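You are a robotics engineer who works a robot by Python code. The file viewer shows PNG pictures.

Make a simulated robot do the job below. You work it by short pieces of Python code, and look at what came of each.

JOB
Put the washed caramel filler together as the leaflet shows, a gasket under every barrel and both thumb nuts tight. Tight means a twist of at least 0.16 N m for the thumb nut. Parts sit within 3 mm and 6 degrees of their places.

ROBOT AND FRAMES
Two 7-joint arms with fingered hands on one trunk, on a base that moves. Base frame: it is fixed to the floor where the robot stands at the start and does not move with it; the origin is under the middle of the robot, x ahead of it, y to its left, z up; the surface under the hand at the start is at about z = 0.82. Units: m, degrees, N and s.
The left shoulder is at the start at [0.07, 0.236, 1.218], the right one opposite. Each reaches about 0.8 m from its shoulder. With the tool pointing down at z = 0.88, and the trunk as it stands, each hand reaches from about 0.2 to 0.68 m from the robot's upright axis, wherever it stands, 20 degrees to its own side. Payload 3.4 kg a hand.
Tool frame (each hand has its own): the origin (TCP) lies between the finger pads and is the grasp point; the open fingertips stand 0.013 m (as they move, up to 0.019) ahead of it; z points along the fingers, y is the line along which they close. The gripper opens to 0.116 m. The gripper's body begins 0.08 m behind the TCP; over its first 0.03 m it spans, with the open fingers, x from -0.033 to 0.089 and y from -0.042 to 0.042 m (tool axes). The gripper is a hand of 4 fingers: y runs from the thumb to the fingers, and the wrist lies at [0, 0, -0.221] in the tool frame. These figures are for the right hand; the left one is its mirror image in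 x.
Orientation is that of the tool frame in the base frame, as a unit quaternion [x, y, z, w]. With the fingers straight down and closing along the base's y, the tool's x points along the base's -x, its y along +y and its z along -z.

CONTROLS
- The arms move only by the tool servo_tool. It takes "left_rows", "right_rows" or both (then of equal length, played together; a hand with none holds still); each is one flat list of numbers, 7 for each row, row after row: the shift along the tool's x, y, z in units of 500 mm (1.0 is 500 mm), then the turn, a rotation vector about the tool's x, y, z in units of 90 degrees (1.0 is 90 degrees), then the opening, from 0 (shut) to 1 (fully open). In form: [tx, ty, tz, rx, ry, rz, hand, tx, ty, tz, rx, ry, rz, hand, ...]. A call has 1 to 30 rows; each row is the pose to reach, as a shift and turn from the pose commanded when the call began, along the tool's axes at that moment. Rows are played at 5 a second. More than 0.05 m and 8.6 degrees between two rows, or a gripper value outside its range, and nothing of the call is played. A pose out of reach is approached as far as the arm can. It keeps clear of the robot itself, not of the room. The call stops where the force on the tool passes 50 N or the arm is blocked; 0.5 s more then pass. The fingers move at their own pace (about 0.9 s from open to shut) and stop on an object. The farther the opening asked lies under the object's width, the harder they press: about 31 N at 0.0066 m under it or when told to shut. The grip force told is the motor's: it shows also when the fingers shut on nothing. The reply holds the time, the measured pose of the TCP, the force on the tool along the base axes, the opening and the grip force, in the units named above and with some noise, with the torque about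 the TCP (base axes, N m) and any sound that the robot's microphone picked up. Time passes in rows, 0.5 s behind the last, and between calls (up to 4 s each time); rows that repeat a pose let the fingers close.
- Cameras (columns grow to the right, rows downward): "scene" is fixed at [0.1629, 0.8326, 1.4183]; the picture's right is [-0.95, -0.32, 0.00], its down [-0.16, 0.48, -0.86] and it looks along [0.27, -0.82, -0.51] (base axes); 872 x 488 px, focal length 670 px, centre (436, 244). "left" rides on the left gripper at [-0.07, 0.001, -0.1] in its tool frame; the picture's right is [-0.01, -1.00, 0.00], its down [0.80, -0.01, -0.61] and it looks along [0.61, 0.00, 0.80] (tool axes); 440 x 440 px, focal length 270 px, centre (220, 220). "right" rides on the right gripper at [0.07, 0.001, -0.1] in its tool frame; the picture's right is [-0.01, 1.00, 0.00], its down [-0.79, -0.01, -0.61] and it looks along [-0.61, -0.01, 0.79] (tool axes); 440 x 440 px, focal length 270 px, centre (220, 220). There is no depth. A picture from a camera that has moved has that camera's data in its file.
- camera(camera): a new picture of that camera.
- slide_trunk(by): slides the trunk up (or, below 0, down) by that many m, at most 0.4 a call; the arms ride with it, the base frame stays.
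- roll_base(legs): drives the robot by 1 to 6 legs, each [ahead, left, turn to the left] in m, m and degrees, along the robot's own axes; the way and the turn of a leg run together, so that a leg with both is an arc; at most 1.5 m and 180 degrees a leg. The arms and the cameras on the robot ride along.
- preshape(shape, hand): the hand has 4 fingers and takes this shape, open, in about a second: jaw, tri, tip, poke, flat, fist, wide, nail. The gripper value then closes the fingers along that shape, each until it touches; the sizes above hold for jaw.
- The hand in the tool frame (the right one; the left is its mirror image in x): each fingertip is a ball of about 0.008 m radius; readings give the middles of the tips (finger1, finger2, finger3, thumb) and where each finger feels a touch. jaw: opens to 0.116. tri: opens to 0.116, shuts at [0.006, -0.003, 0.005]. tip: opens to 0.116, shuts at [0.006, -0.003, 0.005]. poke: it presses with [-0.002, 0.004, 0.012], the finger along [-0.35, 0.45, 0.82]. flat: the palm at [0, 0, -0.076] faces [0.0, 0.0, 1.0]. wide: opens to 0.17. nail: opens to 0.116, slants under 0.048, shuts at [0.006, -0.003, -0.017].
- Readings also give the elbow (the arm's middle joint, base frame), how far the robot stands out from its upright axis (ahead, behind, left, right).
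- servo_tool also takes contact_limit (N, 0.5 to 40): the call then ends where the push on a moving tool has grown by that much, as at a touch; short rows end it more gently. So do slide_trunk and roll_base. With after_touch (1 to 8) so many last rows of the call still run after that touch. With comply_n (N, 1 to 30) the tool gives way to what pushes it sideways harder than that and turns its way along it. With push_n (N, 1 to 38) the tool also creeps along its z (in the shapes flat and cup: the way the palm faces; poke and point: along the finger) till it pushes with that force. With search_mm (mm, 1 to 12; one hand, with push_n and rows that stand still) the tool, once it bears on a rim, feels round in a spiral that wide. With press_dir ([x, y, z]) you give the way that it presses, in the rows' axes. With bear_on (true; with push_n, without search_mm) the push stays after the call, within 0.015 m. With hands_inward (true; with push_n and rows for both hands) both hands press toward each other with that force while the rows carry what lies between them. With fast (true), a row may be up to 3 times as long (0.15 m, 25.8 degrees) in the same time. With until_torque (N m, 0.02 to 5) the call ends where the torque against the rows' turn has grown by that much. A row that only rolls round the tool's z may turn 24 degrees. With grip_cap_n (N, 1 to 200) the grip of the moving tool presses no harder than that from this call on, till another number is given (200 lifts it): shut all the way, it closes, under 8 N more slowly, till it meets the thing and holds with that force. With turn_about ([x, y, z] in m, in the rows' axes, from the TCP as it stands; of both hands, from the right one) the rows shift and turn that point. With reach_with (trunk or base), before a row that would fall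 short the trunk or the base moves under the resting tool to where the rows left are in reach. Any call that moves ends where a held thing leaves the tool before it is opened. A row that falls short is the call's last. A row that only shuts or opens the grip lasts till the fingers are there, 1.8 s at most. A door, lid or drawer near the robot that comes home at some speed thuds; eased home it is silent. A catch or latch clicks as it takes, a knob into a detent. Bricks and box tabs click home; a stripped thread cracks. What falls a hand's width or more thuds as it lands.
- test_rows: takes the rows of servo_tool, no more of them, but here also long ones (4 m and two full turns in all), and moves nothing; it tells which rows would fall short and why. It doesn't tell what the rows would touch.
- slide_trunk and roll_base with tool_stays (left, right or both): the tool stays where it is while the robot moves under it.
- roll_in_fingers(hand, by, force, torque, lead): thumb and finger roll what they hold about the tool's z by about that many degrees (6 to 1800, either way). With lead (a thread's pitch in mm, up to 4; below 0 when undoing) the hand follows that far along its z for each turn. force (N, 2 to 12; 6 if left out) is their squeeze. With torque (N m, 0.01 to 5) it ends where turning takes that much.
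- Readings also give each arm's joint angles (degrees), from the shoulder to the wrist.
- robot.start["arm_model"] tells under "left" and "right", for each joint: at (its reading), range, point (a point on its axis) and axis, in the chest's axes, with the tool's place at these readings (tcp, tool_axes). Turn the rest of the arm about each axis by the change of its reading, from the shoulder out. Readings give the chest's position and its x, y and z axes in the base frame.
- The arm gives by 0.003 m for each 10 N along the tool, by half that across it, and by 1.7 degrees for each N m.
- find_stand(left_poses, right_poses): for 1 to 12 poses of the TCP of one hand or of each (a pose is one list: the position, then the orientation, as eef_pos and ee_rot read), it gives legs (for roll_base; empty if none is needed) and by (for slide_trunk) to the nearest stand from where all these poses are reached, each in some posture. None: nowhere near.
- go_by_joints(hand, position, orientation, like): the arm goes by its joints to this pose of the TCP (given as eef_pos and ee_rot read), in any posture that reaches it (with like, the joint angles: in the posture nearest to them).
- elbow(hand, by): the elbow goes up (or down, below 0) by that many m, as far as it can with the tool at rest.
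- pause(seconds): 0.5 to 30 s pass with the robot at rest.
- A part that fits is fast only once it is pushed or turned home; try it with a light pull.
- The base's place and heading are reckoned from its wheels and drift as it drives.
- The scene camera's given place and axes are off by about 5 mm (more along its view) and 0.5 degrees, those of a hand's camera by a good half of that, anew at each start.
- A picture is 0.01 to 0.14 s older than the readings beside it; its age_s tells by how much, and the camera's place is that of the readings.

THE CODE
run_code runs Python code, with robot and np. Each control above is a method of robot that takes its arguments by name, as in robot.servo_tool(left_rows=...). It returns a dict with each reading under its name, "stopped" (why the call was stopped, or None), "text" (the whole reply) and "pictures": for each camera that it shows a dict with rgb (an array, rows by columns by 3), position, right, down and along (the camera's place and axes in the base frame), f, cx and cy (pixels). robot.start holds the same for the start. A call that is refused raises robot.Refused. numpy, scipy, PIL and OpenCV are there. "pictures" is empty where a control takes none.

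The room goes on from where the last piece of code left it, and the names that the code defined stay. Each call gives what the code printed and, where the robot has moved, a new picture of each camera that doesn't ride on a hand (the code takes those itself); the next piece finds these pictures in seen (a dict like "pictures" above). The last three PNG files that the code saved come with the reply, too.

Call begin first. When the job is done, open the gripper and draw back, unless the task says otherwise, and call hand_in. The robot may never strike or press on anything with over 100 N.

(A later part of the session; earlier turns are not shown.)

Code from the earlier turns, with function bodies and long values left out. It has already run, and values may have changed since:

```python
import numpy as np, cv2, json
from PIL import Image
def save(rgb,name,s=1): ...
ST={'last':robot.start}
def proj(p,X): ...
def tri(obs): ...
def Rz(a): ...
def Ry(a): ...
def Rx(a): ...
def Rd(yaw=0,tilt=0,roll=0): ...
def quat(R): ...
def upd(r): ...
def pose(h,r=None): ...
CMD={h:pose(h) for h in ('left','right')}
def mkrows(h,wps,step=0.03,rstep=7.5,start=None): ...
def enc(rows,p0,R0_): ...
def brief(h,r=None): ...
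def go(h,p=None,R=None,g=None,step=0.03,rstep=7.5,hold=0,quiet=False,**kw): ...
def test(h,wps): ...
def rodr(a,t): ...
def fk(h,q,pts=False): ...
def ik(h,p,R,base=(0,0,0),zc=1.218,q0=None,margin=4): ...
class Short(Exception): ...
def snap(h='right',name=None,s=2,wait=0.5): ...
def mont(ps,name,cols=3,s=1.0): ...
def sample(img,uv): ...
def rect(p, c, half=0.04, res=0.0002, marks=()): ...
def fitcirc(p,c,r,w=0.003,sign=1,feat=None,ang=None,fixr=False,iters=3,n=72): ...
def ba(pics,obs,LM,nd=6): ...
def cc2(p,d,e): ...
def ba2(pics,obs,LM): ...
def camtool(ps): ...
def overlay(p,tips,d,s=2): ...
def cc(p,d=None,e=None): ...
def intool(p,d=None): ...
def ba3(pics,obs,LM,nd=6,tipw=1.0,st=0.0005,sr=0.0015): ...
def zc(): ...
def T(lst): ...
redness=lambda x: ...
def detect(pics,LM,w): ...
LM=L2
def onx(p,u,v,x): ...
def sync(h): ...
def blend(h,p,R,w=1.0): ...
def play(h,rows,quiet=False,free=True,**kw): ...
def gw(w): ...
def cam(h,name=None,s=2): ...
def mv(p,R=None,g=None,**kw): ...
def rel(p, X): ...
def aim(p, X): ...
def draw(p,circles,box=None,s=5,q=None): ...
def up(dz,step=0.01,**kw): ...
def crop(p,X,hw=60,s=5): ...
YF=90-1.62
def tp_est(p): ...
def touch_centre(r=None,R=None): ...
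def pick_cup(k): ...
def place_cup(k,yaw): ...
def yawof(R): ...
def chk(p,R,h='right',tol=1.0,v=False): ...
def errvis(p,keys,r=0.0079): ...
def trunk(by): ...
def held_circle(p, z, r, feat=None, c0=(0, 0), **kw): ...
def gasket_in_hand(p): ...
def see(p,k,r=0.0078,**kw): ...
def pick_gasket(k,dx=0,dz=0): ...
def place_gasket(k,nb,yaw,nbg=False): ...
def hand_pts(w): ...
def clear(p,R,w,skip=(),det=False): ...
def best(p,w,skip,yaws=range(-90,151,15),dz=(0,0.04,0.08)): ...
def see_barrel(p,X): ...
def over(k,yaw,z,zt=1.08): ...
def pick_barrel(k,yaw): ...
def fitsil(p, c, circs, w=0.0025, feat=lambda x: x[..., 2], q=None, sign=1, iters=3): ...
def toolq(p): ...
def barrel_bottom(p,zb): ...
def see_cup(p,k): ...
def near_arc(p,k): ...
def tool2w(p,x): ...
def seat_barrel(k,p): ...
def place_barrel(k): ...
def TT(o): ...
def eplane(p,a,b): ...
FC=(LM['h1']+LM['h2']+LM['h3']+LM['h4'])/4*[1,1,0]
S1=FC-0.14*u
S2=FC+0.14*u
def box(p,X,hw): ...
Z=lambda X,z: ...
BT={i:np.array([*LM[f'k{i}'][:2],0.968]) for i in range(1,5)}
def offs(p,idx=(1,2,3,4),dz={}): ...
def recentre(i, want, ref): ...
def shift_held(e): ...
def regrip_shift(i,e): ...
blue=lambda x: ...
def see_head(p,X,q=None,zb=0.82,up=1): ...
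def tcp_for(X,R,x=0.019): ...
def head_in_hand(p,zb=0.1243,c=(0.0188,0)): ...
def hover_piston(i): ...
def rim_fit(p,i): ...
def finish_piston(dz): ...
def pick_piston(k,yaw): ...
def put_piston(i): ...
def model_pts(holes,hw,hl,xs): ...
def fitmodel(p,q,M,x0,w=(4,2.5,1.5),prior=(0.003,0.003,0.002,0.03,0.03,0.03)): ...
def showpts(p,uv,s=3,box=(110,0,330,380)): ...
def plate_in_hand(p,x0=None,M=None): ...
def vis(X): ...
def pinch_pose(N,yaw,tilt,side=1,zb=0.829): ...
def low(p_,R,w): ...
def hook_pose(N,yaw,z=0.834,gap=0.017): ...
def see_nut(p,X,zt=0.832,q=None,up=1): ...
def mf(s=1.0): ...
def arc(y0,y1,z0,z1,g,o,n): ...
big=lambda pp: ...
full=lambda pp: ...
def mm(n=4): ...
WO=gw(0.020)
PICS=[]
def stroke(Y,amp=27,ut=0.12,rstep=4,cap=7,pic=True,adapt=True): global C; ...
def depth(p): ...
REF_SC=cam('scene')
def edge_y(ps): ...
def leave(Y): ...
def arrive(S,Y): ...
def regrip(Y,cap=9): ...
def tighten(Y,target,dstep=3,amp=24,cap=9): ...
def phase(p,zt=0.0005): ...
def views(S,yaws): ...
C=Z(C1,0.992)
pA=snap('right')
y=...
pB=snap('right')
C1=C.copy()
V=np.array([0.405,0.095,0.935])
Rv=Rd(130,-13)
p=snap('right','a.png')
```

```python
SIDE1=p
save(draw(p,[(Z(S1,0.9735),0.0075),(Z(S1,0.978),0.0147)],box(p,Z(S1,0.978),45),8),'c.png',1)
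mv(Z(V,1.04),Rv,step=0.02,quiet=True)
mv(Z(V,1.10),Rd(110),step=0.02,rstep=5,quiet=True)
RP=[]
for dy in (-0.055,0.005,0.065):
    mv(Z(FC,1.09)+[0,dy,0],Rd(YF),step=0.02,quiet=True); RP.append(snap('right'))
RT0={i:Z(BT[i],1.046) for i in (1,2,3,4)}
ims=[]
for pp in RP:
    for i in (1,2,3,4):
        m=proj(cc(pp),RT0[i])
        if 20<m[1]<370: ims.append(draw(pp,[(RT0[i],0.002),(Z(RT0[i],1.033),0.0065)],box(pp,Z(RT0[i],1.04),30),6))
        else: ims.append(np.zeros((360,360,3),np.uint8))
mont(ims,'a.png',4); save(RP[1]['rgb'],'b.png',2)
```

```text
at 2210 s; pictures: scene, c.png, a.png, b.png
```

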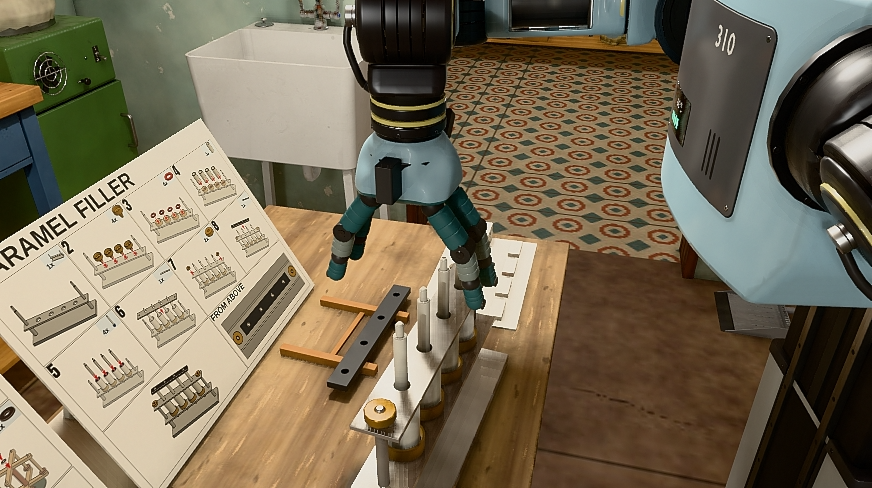

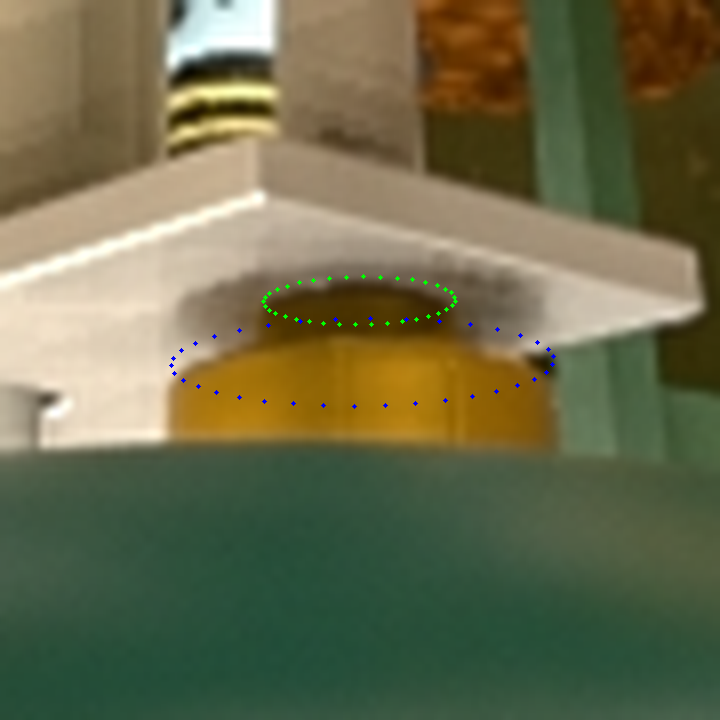

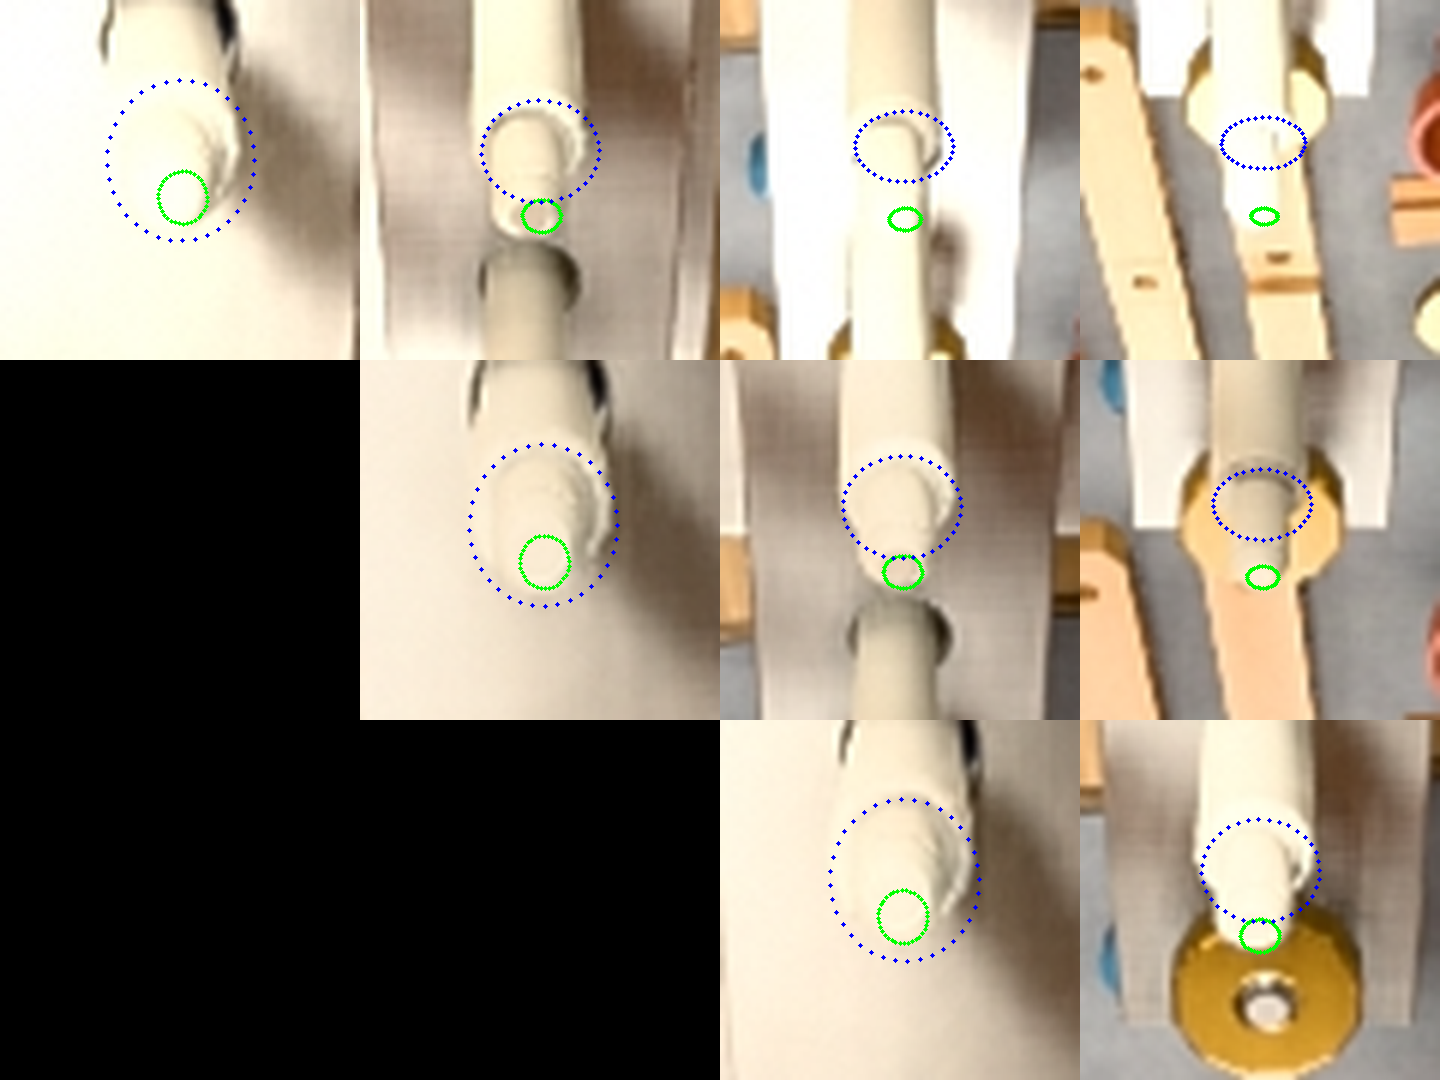

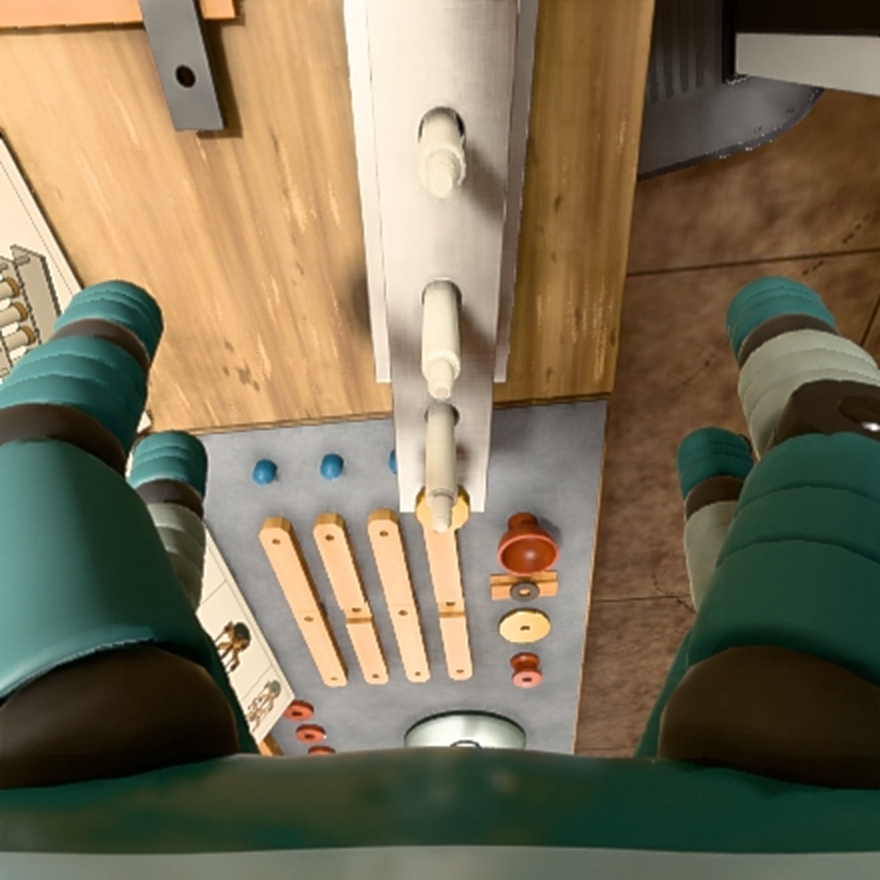

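```python
BC=np.array([0.4736,0.1707,0.8424])
mv(Z(BC,1.09),Rd(90),g=gw(0.05),step=0.025,quiet=True)
mv(Z(BC,0.89),step=0.025)
p=snap('right','a.png')
for k in ('b1','b2','b3','b4'):
    h=fitcirc(p,Z(LM[k],0.8424),0.005,w=0.002,sign=1); print(k,LM[k],h)
```

```text
r t=2216 p=[0.4725 0.1711 0.8891] yaw=90.2 z=[-0.003 -0.    -1.   ] F=[0.1, 0.4, 0.9] M=[0.0, 0.0, 0.0] w=0.0497 f=0.0 stop=None
b1 [0.4737 0.0807 0.8424] None
b2 [0.4737 0.1407 0.8424] {'c': array([0.4737, 0.1408, 0.8424]), 'r': np.float64(0.005198090026525424), 'uv': array([219.3147, 102.4994]), 'inl': 1.0}
b3 [0.4735 0.2007 0.8424] {'c': array([0.4738, 0.2009, 0.8424]), 'r': np.float64(0.005024193162530785), 'uv': array([219.8116, 201.0022]), 'inl': 1.0}
b4 [0.4733 0.2608 0.8425] {'c': array([0.4738, 0.2607, 0.8424]), 'r': np.float64(0.004984375679427013), 'uv': array([220.3081, 265.1973]), 'inl': 0.8472222222222222}
at 2216 s; pictures: scene, a.png
```

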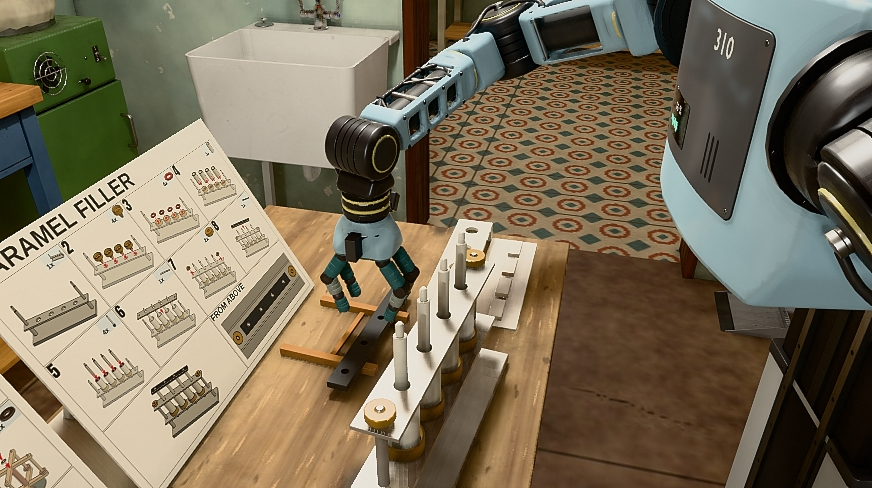

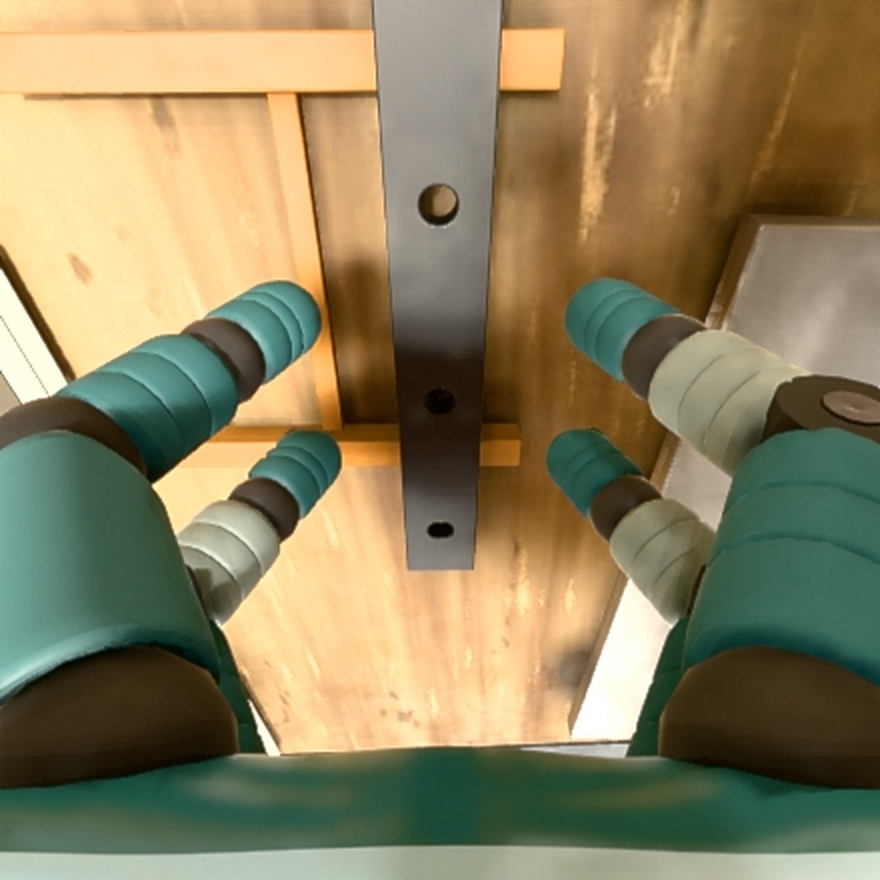

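```python
t=aim(p,np.array([0.4737,0.1708,0.8424])); print(t)
mv(Z(t,0.86),g=gw(0.042),step=0.01,quiet=True,contact_limit=3)
r=mv(Z(t,0.8425),step=0.003,contact_limit=3)
pa=snap('right')
r=go('right',g=0,hold=7,grip_cap_n=18,free=False); print(r.get('right_touch'),mf(0.6))
r=up(0.015,step=0.003,free=False); print(mf(0.8))
pb=snap('right')
MB=model_pts([(0.03,0.005),(-0.03,0.005),(-0.09,0.005)],0.01375,0.11,list(np.linspace(0.03,0.075,12))+list(np.linspace(-0.105,-0.05,12)))
x,uv=plate_in_hand(pb,[0,0,0,0,0,0],MB)
im=np.array(Image.fromarray(pb['rgb']).resize((1320,1320),Image.LANCZOS))
for u in uv: cv2.circle(im,(int(u[0]*3),int(u[1]*3)),1,(0,255,0),-1)
save(im,'a.png',1)
```

```text
[0.4743 0.1707 0.8424]
r t=2220 p=[0.4746 0.1704 0.8439] yaw=90.2 z=[-0.003 -0.    -1.   ] F=[0.3, 1.0, -0.6] M=[0.02, -0.01, 0.0] w=0.0424 f=0.0 stop=None
r t=2223 p=[0.4761 0.1711 0.8428] yaw=90.2 z=[-0.003 -0.    -1.   ] F=[0.1, -0.8, -0.3] M=[0.03, -0.02, -0.02] w=0.0246 f=18.1 stop=None
[[0.0192, 0.0157, 0.0042], [-0.0188, 0.015, 0.0042], [-0.0185, -0.0128, 0.0041], [0.0196, -0.0125, 0.0036]] [-0.03 -0.25 -0.28]
r t=2225 p=[0.474  0.171  0.8579] yaw=90.2 z=[-0.003 -0.    -1.   ] F=[0.0, -0.7, -1.2] M=[0.01, 0.02, 0.0] w=0.0246 f=18.0 stop=None
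[ 0.27 -0.43 -0.78]
plate [ 0.86  0.76 -1.4 ] [-0.04  0.17 -0.33] 0.8
at 2226 s; pictures: scene, a.png
```

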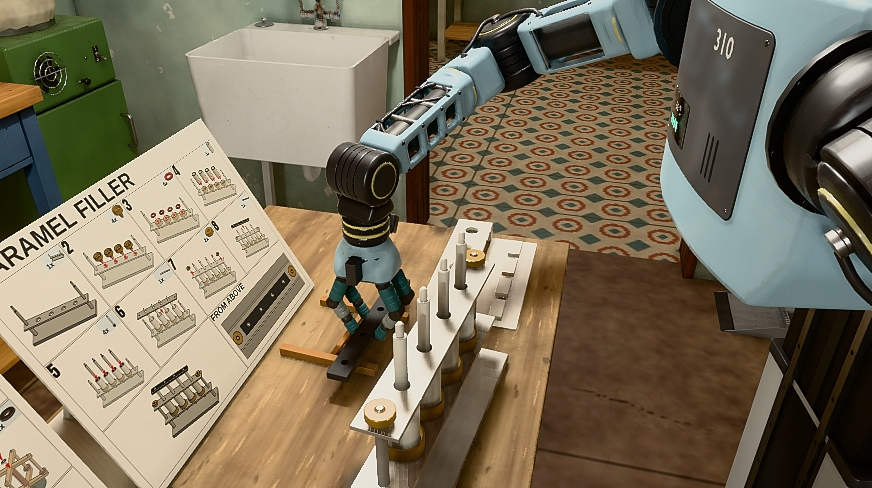

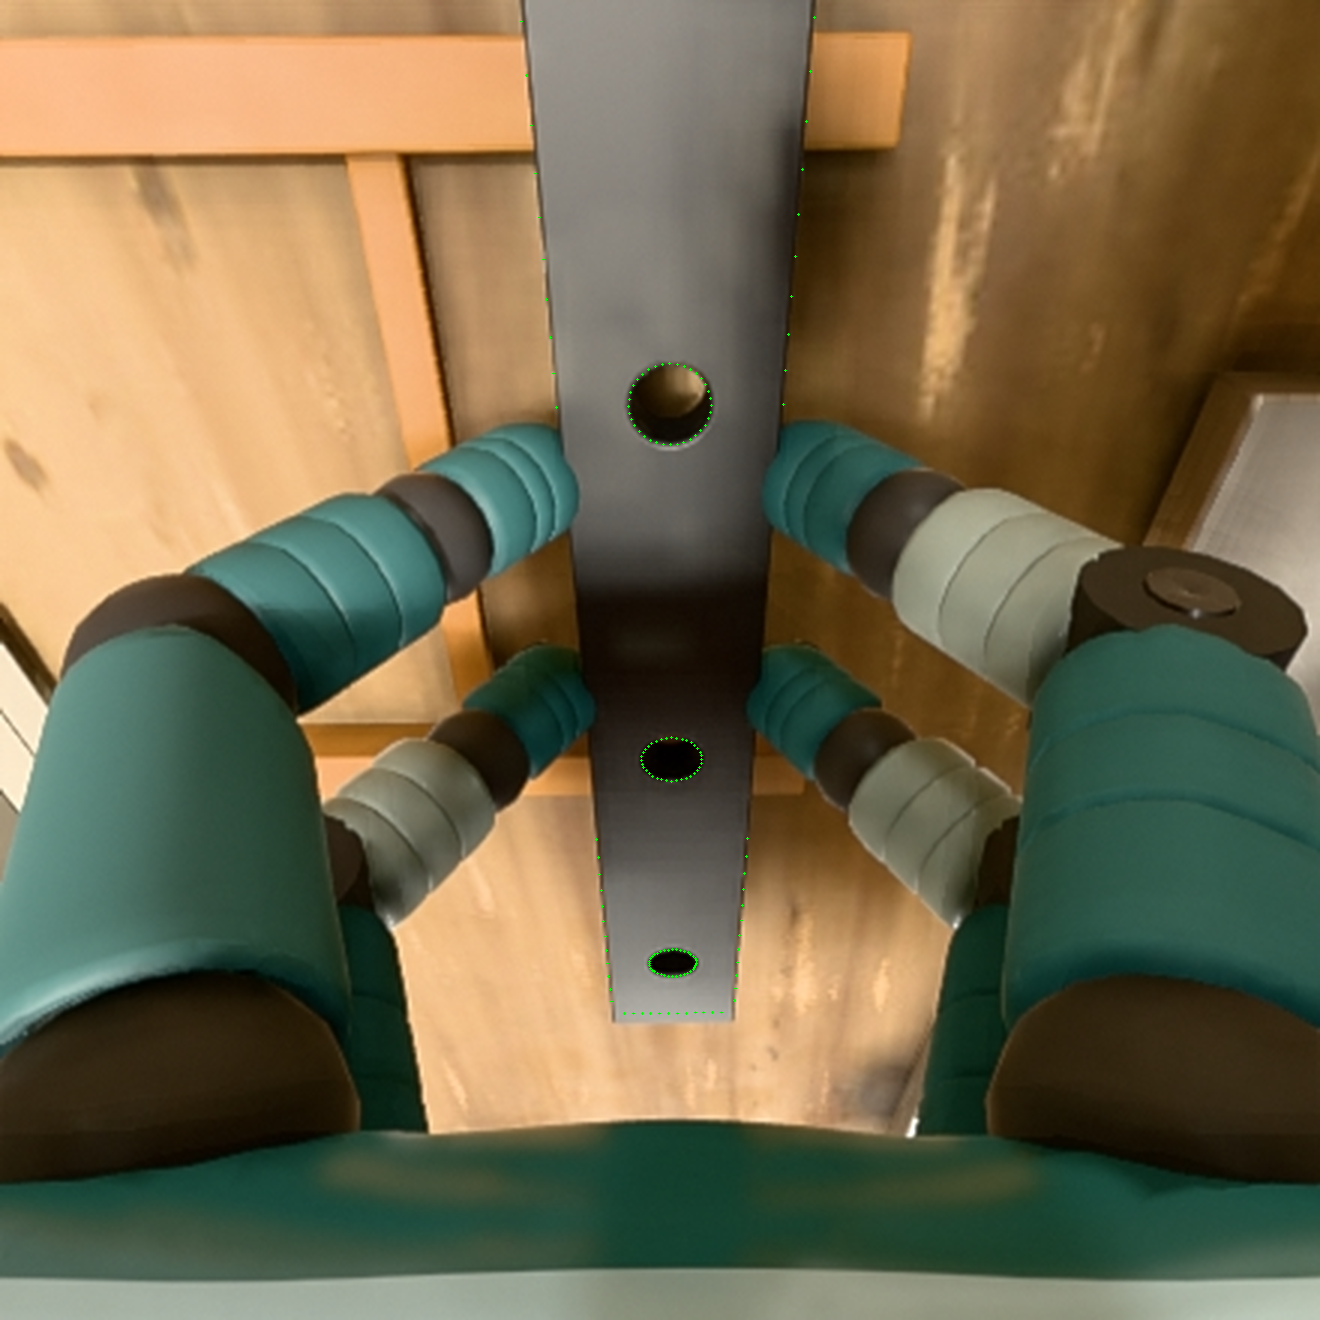

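```python
ob=np.array([0.0004,0.00076,0]); RB=Rd(YF-0.33)
TB=Z(FC,0)+[0.0009,-0.0006,0]-RB@ob
mv(Z(CMD['right'][0],1.085),step=0.02,quiet=True)
mv(Z(TB,1.085),RB,step=0.02,quiet=True)
mv(Z(TB,1.063),RB,step=0.005,contact_limit=3)
p=snap('right'); ps=cam('scene')
x,uv=plate_in_hand(p,x,MB)
mont([draw(p,[(Z(BT[i],1.046)+[0.0009,-0.0006,0],0.002) for i in (1,2,3,4)],(120,0,320,400),3),np.array(Image.fromarray(ps['rgb']).crop((370,180,520,480)).resize((600,1200),Image.LANCZOS))],'a.png',2)
```

```text
r t=2234 p=[0.3402 0.3043 1.0632] yaw=88.1 z=[-0.    -0.003 -1.   ] F=[-0.2, -0.5, -1.2] M=[-0.02, 0.01, -0.02] w=0.0247 f=17.7 stop=None
plate [ 0.49  0.65 -0.78] [ 0.51 -0.22 -0.34] 0.74
at 2235 s; pictures: scene, a.png
```

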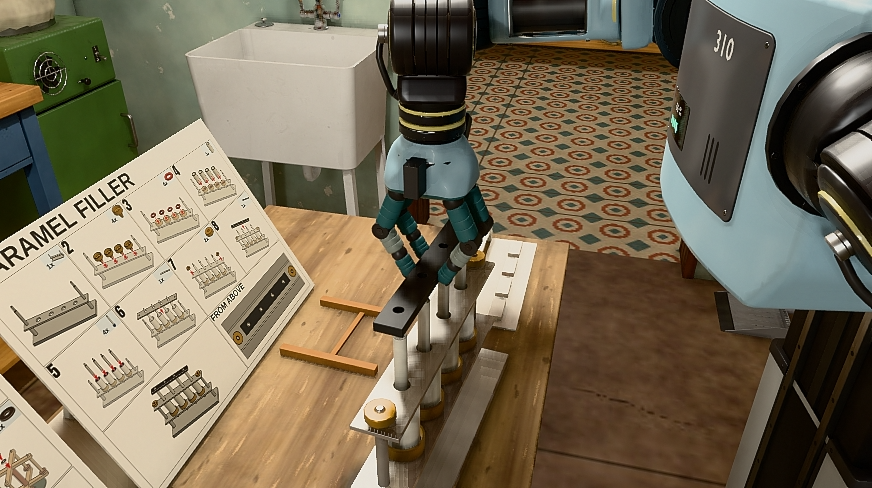

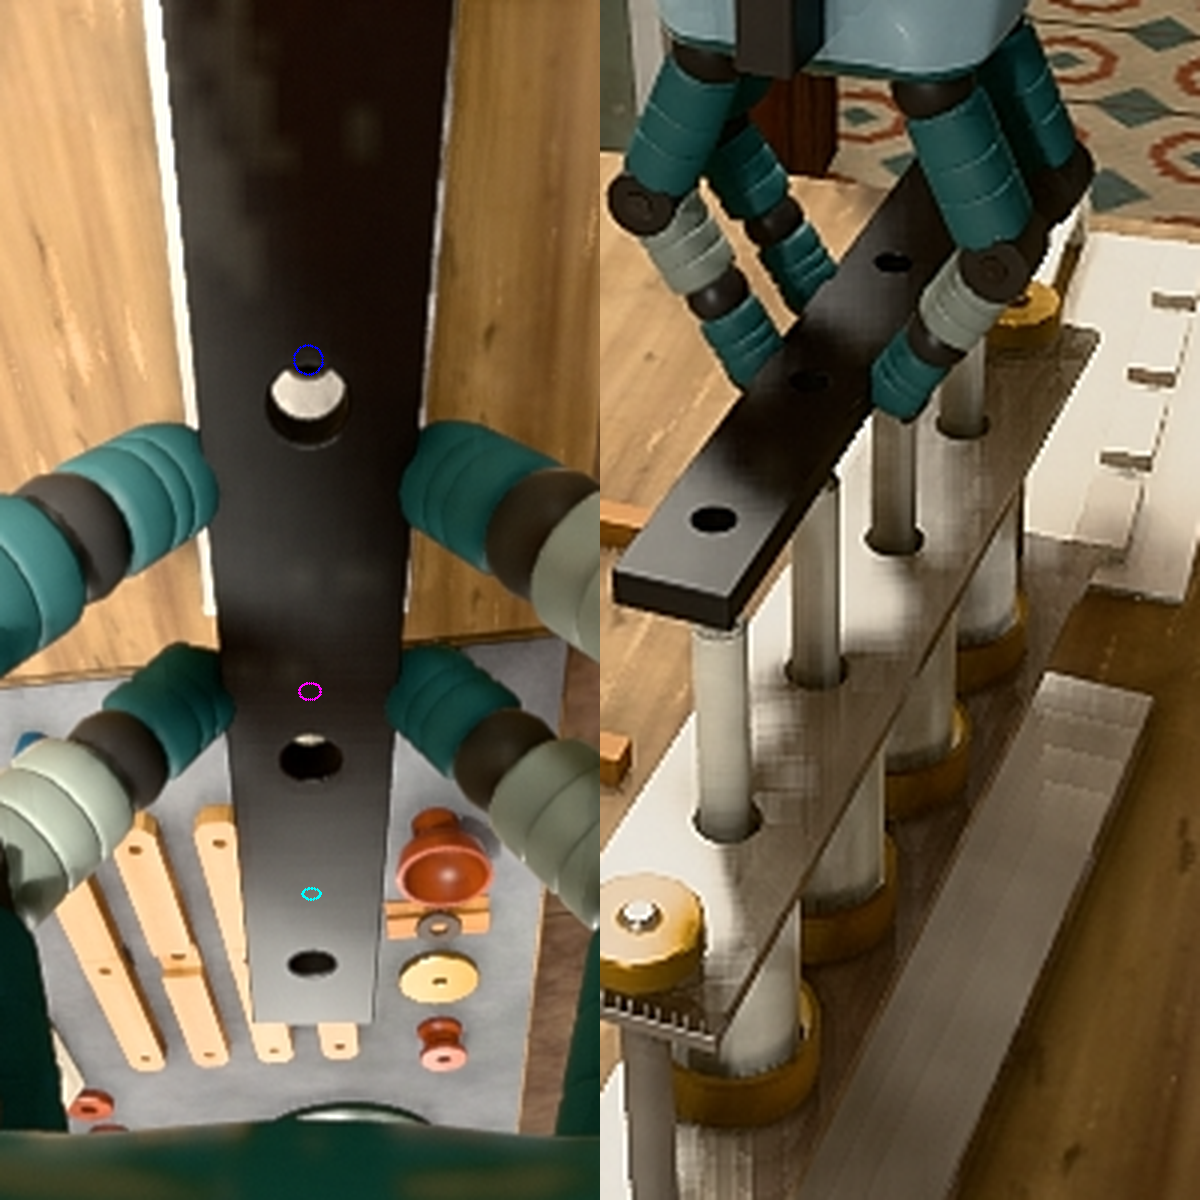

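```python
r=mv(Z(TB,1.051),RB,step=0.001,contact_limit=2)
print(mm(2))
p=snap('right'); ps=cam('scene')
mont([draw(p,[(Z(BT[i],1.046)+[0.0009,-0.0006,0],0.002) for i in (1,2,3,4)],(170,100,270,340),5),np.array(Image.fromarray(ps['rgb']).crop((370,180,520,480)).resize((600,1200),Image.LANCZOS))],'a.png',2)
```

```text
r t=2238 p=[0.3398 0.3055 1.0509] yaw=88.1 z=[-0.001 -0.004 -1.   ] F=[1.2, 0.4, -1.6] M=[0.02, 0.0, -0.03] w=0.0246 f=17.8 stop=None
(array([ 0.02, -0.18, -0.7 ]), array([-0.015,  0.015,  0.005]))
at 2241 s; pictures: scene, a.png
```

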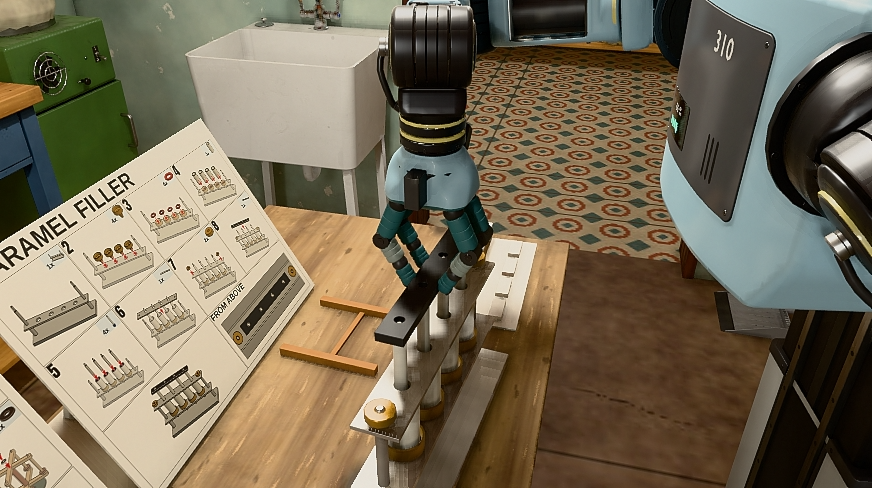

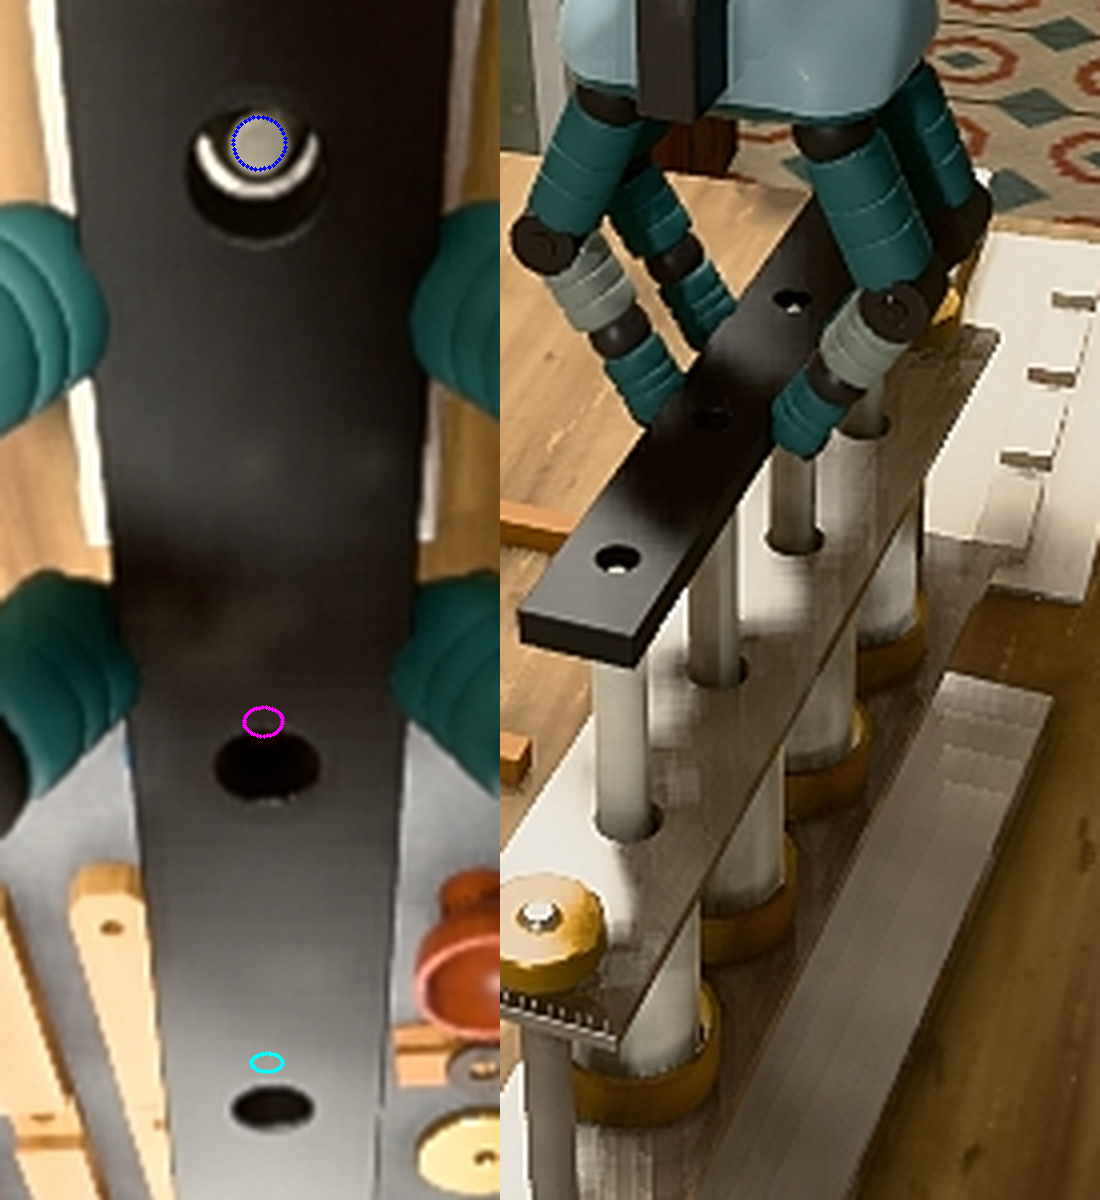

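```python
P=CMD['right'][0].copy()
for i in range(20):
    P[2]-=0.0009
    go('right',P,quiet=True,free=False); f,m=mm(2); print(np.round(P,4),f,m,ST['last']['right_eef_pos'])
    if f[2]>4.0: break
    P[:2]+=np.clip(f[:2]*0.0001,-0.0003,0.0003)*(np.abs(f[:2])>0.6)
p=snap('right'); ps=cam('scene')
x,uv=plate_in_hand(p,x,MB)
mont([np.array(Image.fromarray(p['rgb']).crop((170,100,270,340)).resize((500,1200),Image.LANCZOS)),np.array(Image.fromarray(ps['rgb']).crop((370,180,520,480)).resize((600,1200),Image.LANCZOS))],'a.png',2)
```

```text
[0.3404 0.3043 1.0501] [ 0.1   0.08 -1.17] [ 0.    -0.02   0.025] [0.341, 0.3049, 1.0504]
[0.3404 0.3043 1.0492] [ 0.2  -0.34 -0.64] [-0.02  0.    0.  ] [0.3404, 0.3045, 1.0501]
[0.3404 0.3043 1.0483] [-0.08  0.17 -0.92] [0.02  0.015 0.   ] [0.3409, 0.3051, 1.0481]
[0.3404 0.3043 1.0474] [-0.11  0.3  -1.09] [ 0.015 -0.005 -0.015] [0.3411, 0.3034, 1.0476]
[0.3404 0.3043 1.0465] [-0.06  0.04 -0.92] [ 0.01  -0.02  -0.005] [0.3401, 0.3043, 1.0462]
[0.3404 0.3043 1.0456] [ 0.18 -0.24 -0.91] [ 0.015  0.015 -0.02 ] [0.34, 0.3035, 1.0468]
[0.3404 0.3043 1.0447] [ 0.   -0.13 -1.  ] [0.025 0.    0.005] [0.3397, 0.3045, 1.0442]
[0.3404 0.3043 1.0438] [-0.02  0.04 -0.66] [-0.015 -0.015  0.01 ] [0.3406, 0.3043, 1.0441]
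[0.3404 0.3043 1.0429] [0.1  0.06 1.07] [-0.07  -0.03   0.035] [0.3394, 0.3025, 1.0428]
[0.3404 0.3043 1.042 ] [0.44 0.09 3.17] [-0.07  -0.015  0.02 ] [0.3395, 0.3025, 1.0426]
[0.3404 0.3043 1.0411] [0.3  0.17 5.92] [-0.065 -0.015 -0.01 ] [0.3394, 0.3025, 1.0424]
plate [ 0.58  0.18 -1.53] [ 0.64 -0.91 -0.73] 0.59
at 2262 s; pictures: scene, a.png
```

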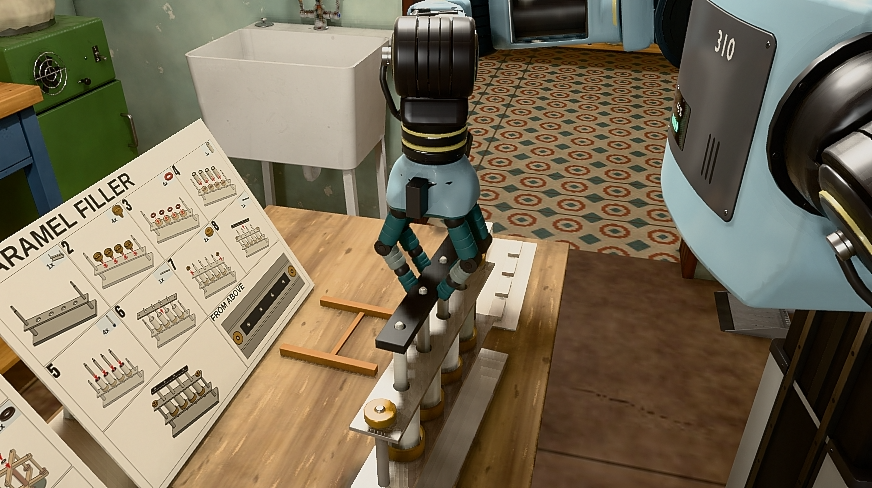

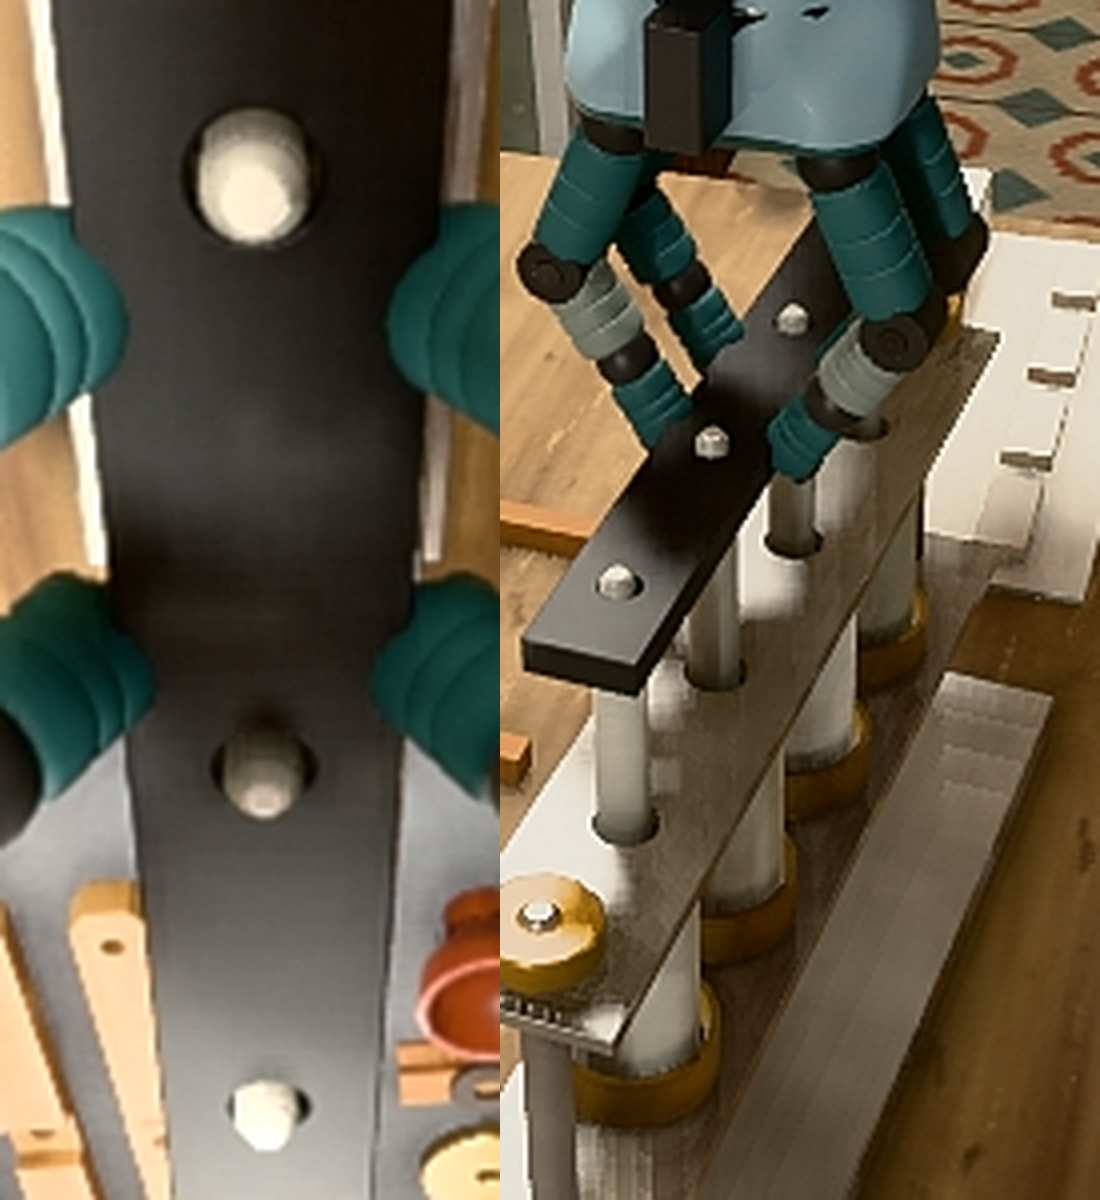

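```python
PS_PUSH=ps
go('right',P+[0,0,0.0018],quiet=True,free=False); print(mm(2))
go('right',g=gw(0.05),hold=5,quiet=True,free=False); print(mm(2))
up(0.02,step=0.004,contact_limit=3,quiet=True)
mv(Z(P,1.12),g=1,step=0.015,quiet=True)
pt=snap('right','b.png')
mv([0.45,0.12,1.13],Rd(60),step=0.03,quiet=True)
ps=cam('scene')
print(edge_y(REF_SC),edge_y(PS_PUSH),edge_y(ps))
mont([np.array(Image.fromarray(q_['rgb']).crop((335,200,515,488)).resize((720,1152),Image.LANCZOS)) for q_ in (REF_SC,ps)],'a.png',2)
```

```text
(array([-0.26,  0.09,  1.42]), array([-0.015, -0.015,  0.   ]))
(array([ 0.2 , -0.1 , -0.17]), array([-0.01, -0.02, -0.01]))
[426.96 428.07 429.1  431.08 438.19 438.65] [427.84 429.03 430.12 432.04 439.36 437.09] [428.03 429.15 430.2  432.   439.56 436.99]
at 2274 s; pictures: scene, b.png, a.png
```

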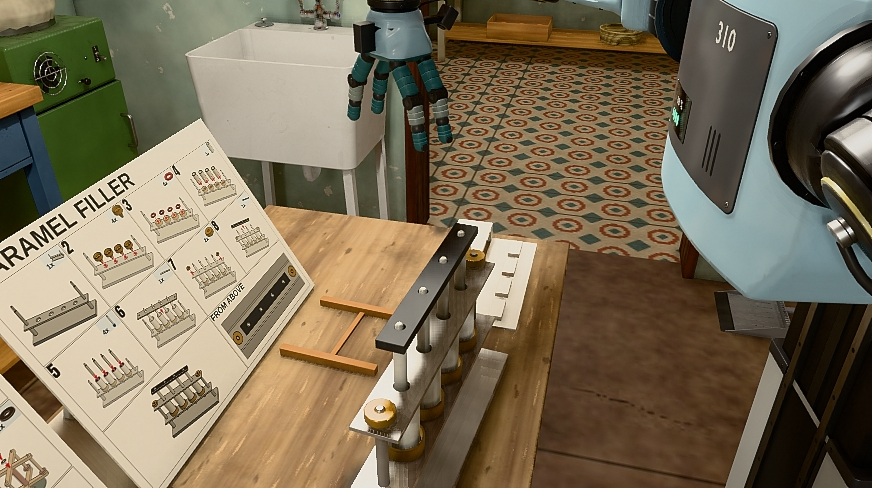

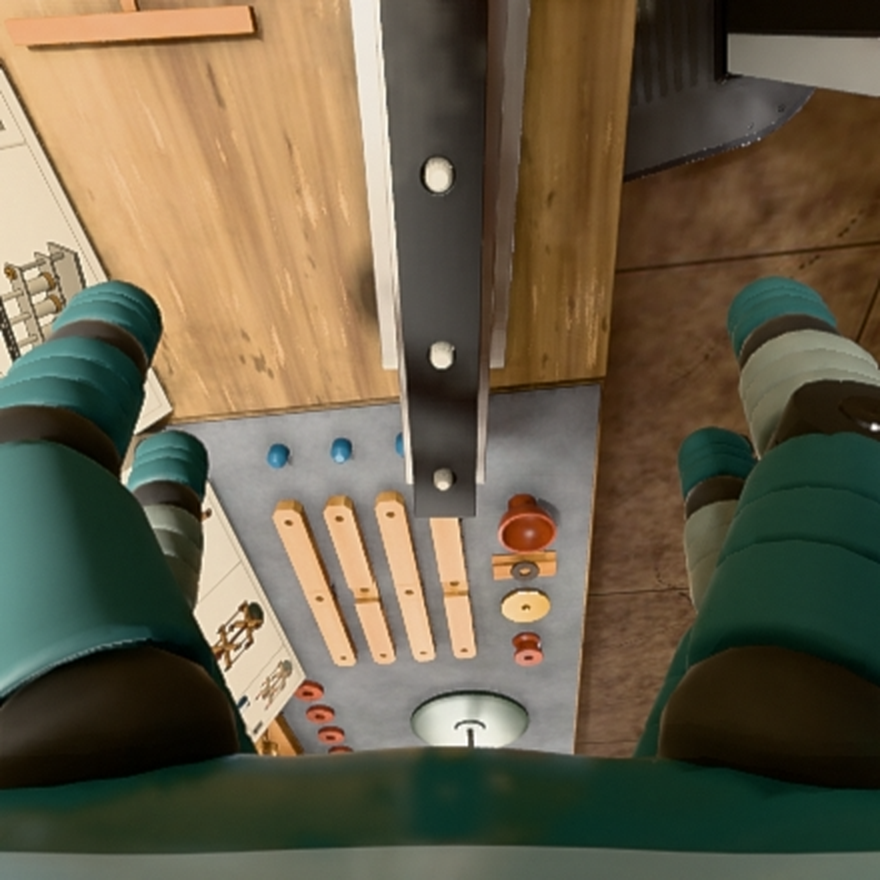

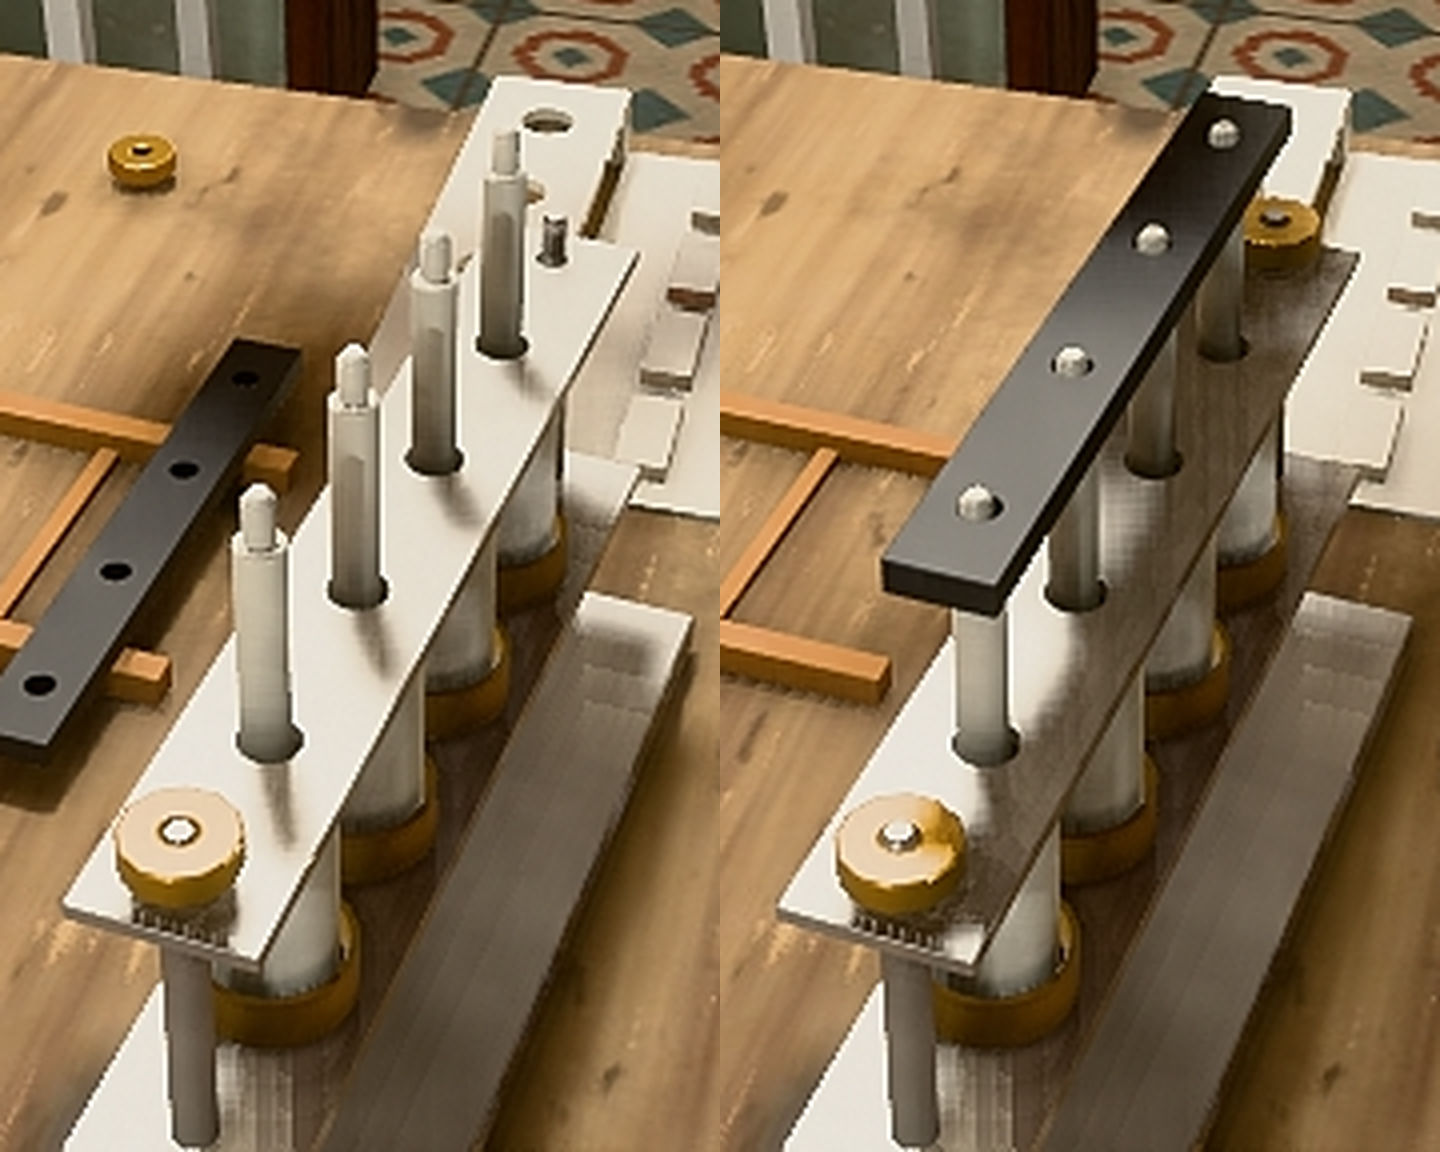

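```python
sc=[q_ for q_ in PICS if q_.get('cam')=='scene']
print(len(sc),[k for k in sc[0].keys()])
for i,q_ in enumerate(sc): print(i,q_.get('t'),edge_y(q_)[:4])
# plate's end against the far stud in hand pictures
save(np.hstack([np.array(Image.fromarray(q_['rgb']).crop((345,385,415,455)).resize((490,490),Image.LANCZOS)) for q_ in (REF_SC,sc[-4],sc[-1])]),'a.png',1)
```

```text
20 ['position', 'right', 'down', 'along', 'f', 'cx', 'cy', 'age_s', 'rgb', 'cam', 'id']
0 None [426.96 428.07 429.11 431.06]
1 None [426.96 428.07 429.1  431.08]
2 None [426.95 428.07 429.1  431.08]
3 None [426.96 428.07 429.1  431.06]
4 None [426.95 428.07 429.12 431.06]
5 None [426.96 428.07 429.11 431.07]
6 None [426.95 428.07 429.12 431.07]
7 None [426.96 428.08 429.12 431.06]
8 None [426.96 428.07 429.11 431.07]
9 None [426.96 428.07 429.11 431.06]
10 None [426.95 428.07 429.13 431.06]
11 None [426.94 428.07 429.11 431.04]
12 None [426.95 428.07 429.08 431.08]
13 None [426.96 428.07 429.1  431.08]
14 None [426.95 428.08 429.11 431.05]
15 None [426.96 428.07 429.15 431.06]
16 None [426.94 428.06 429.1  431.07]
17 None [426.61 427.8  428.59 428.  ]
18 None [427.84 429.03 430.12 432.04]
19 None [428.03 429.15 430.2  432.  ]
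at 2274 s; pictures: a.png
```

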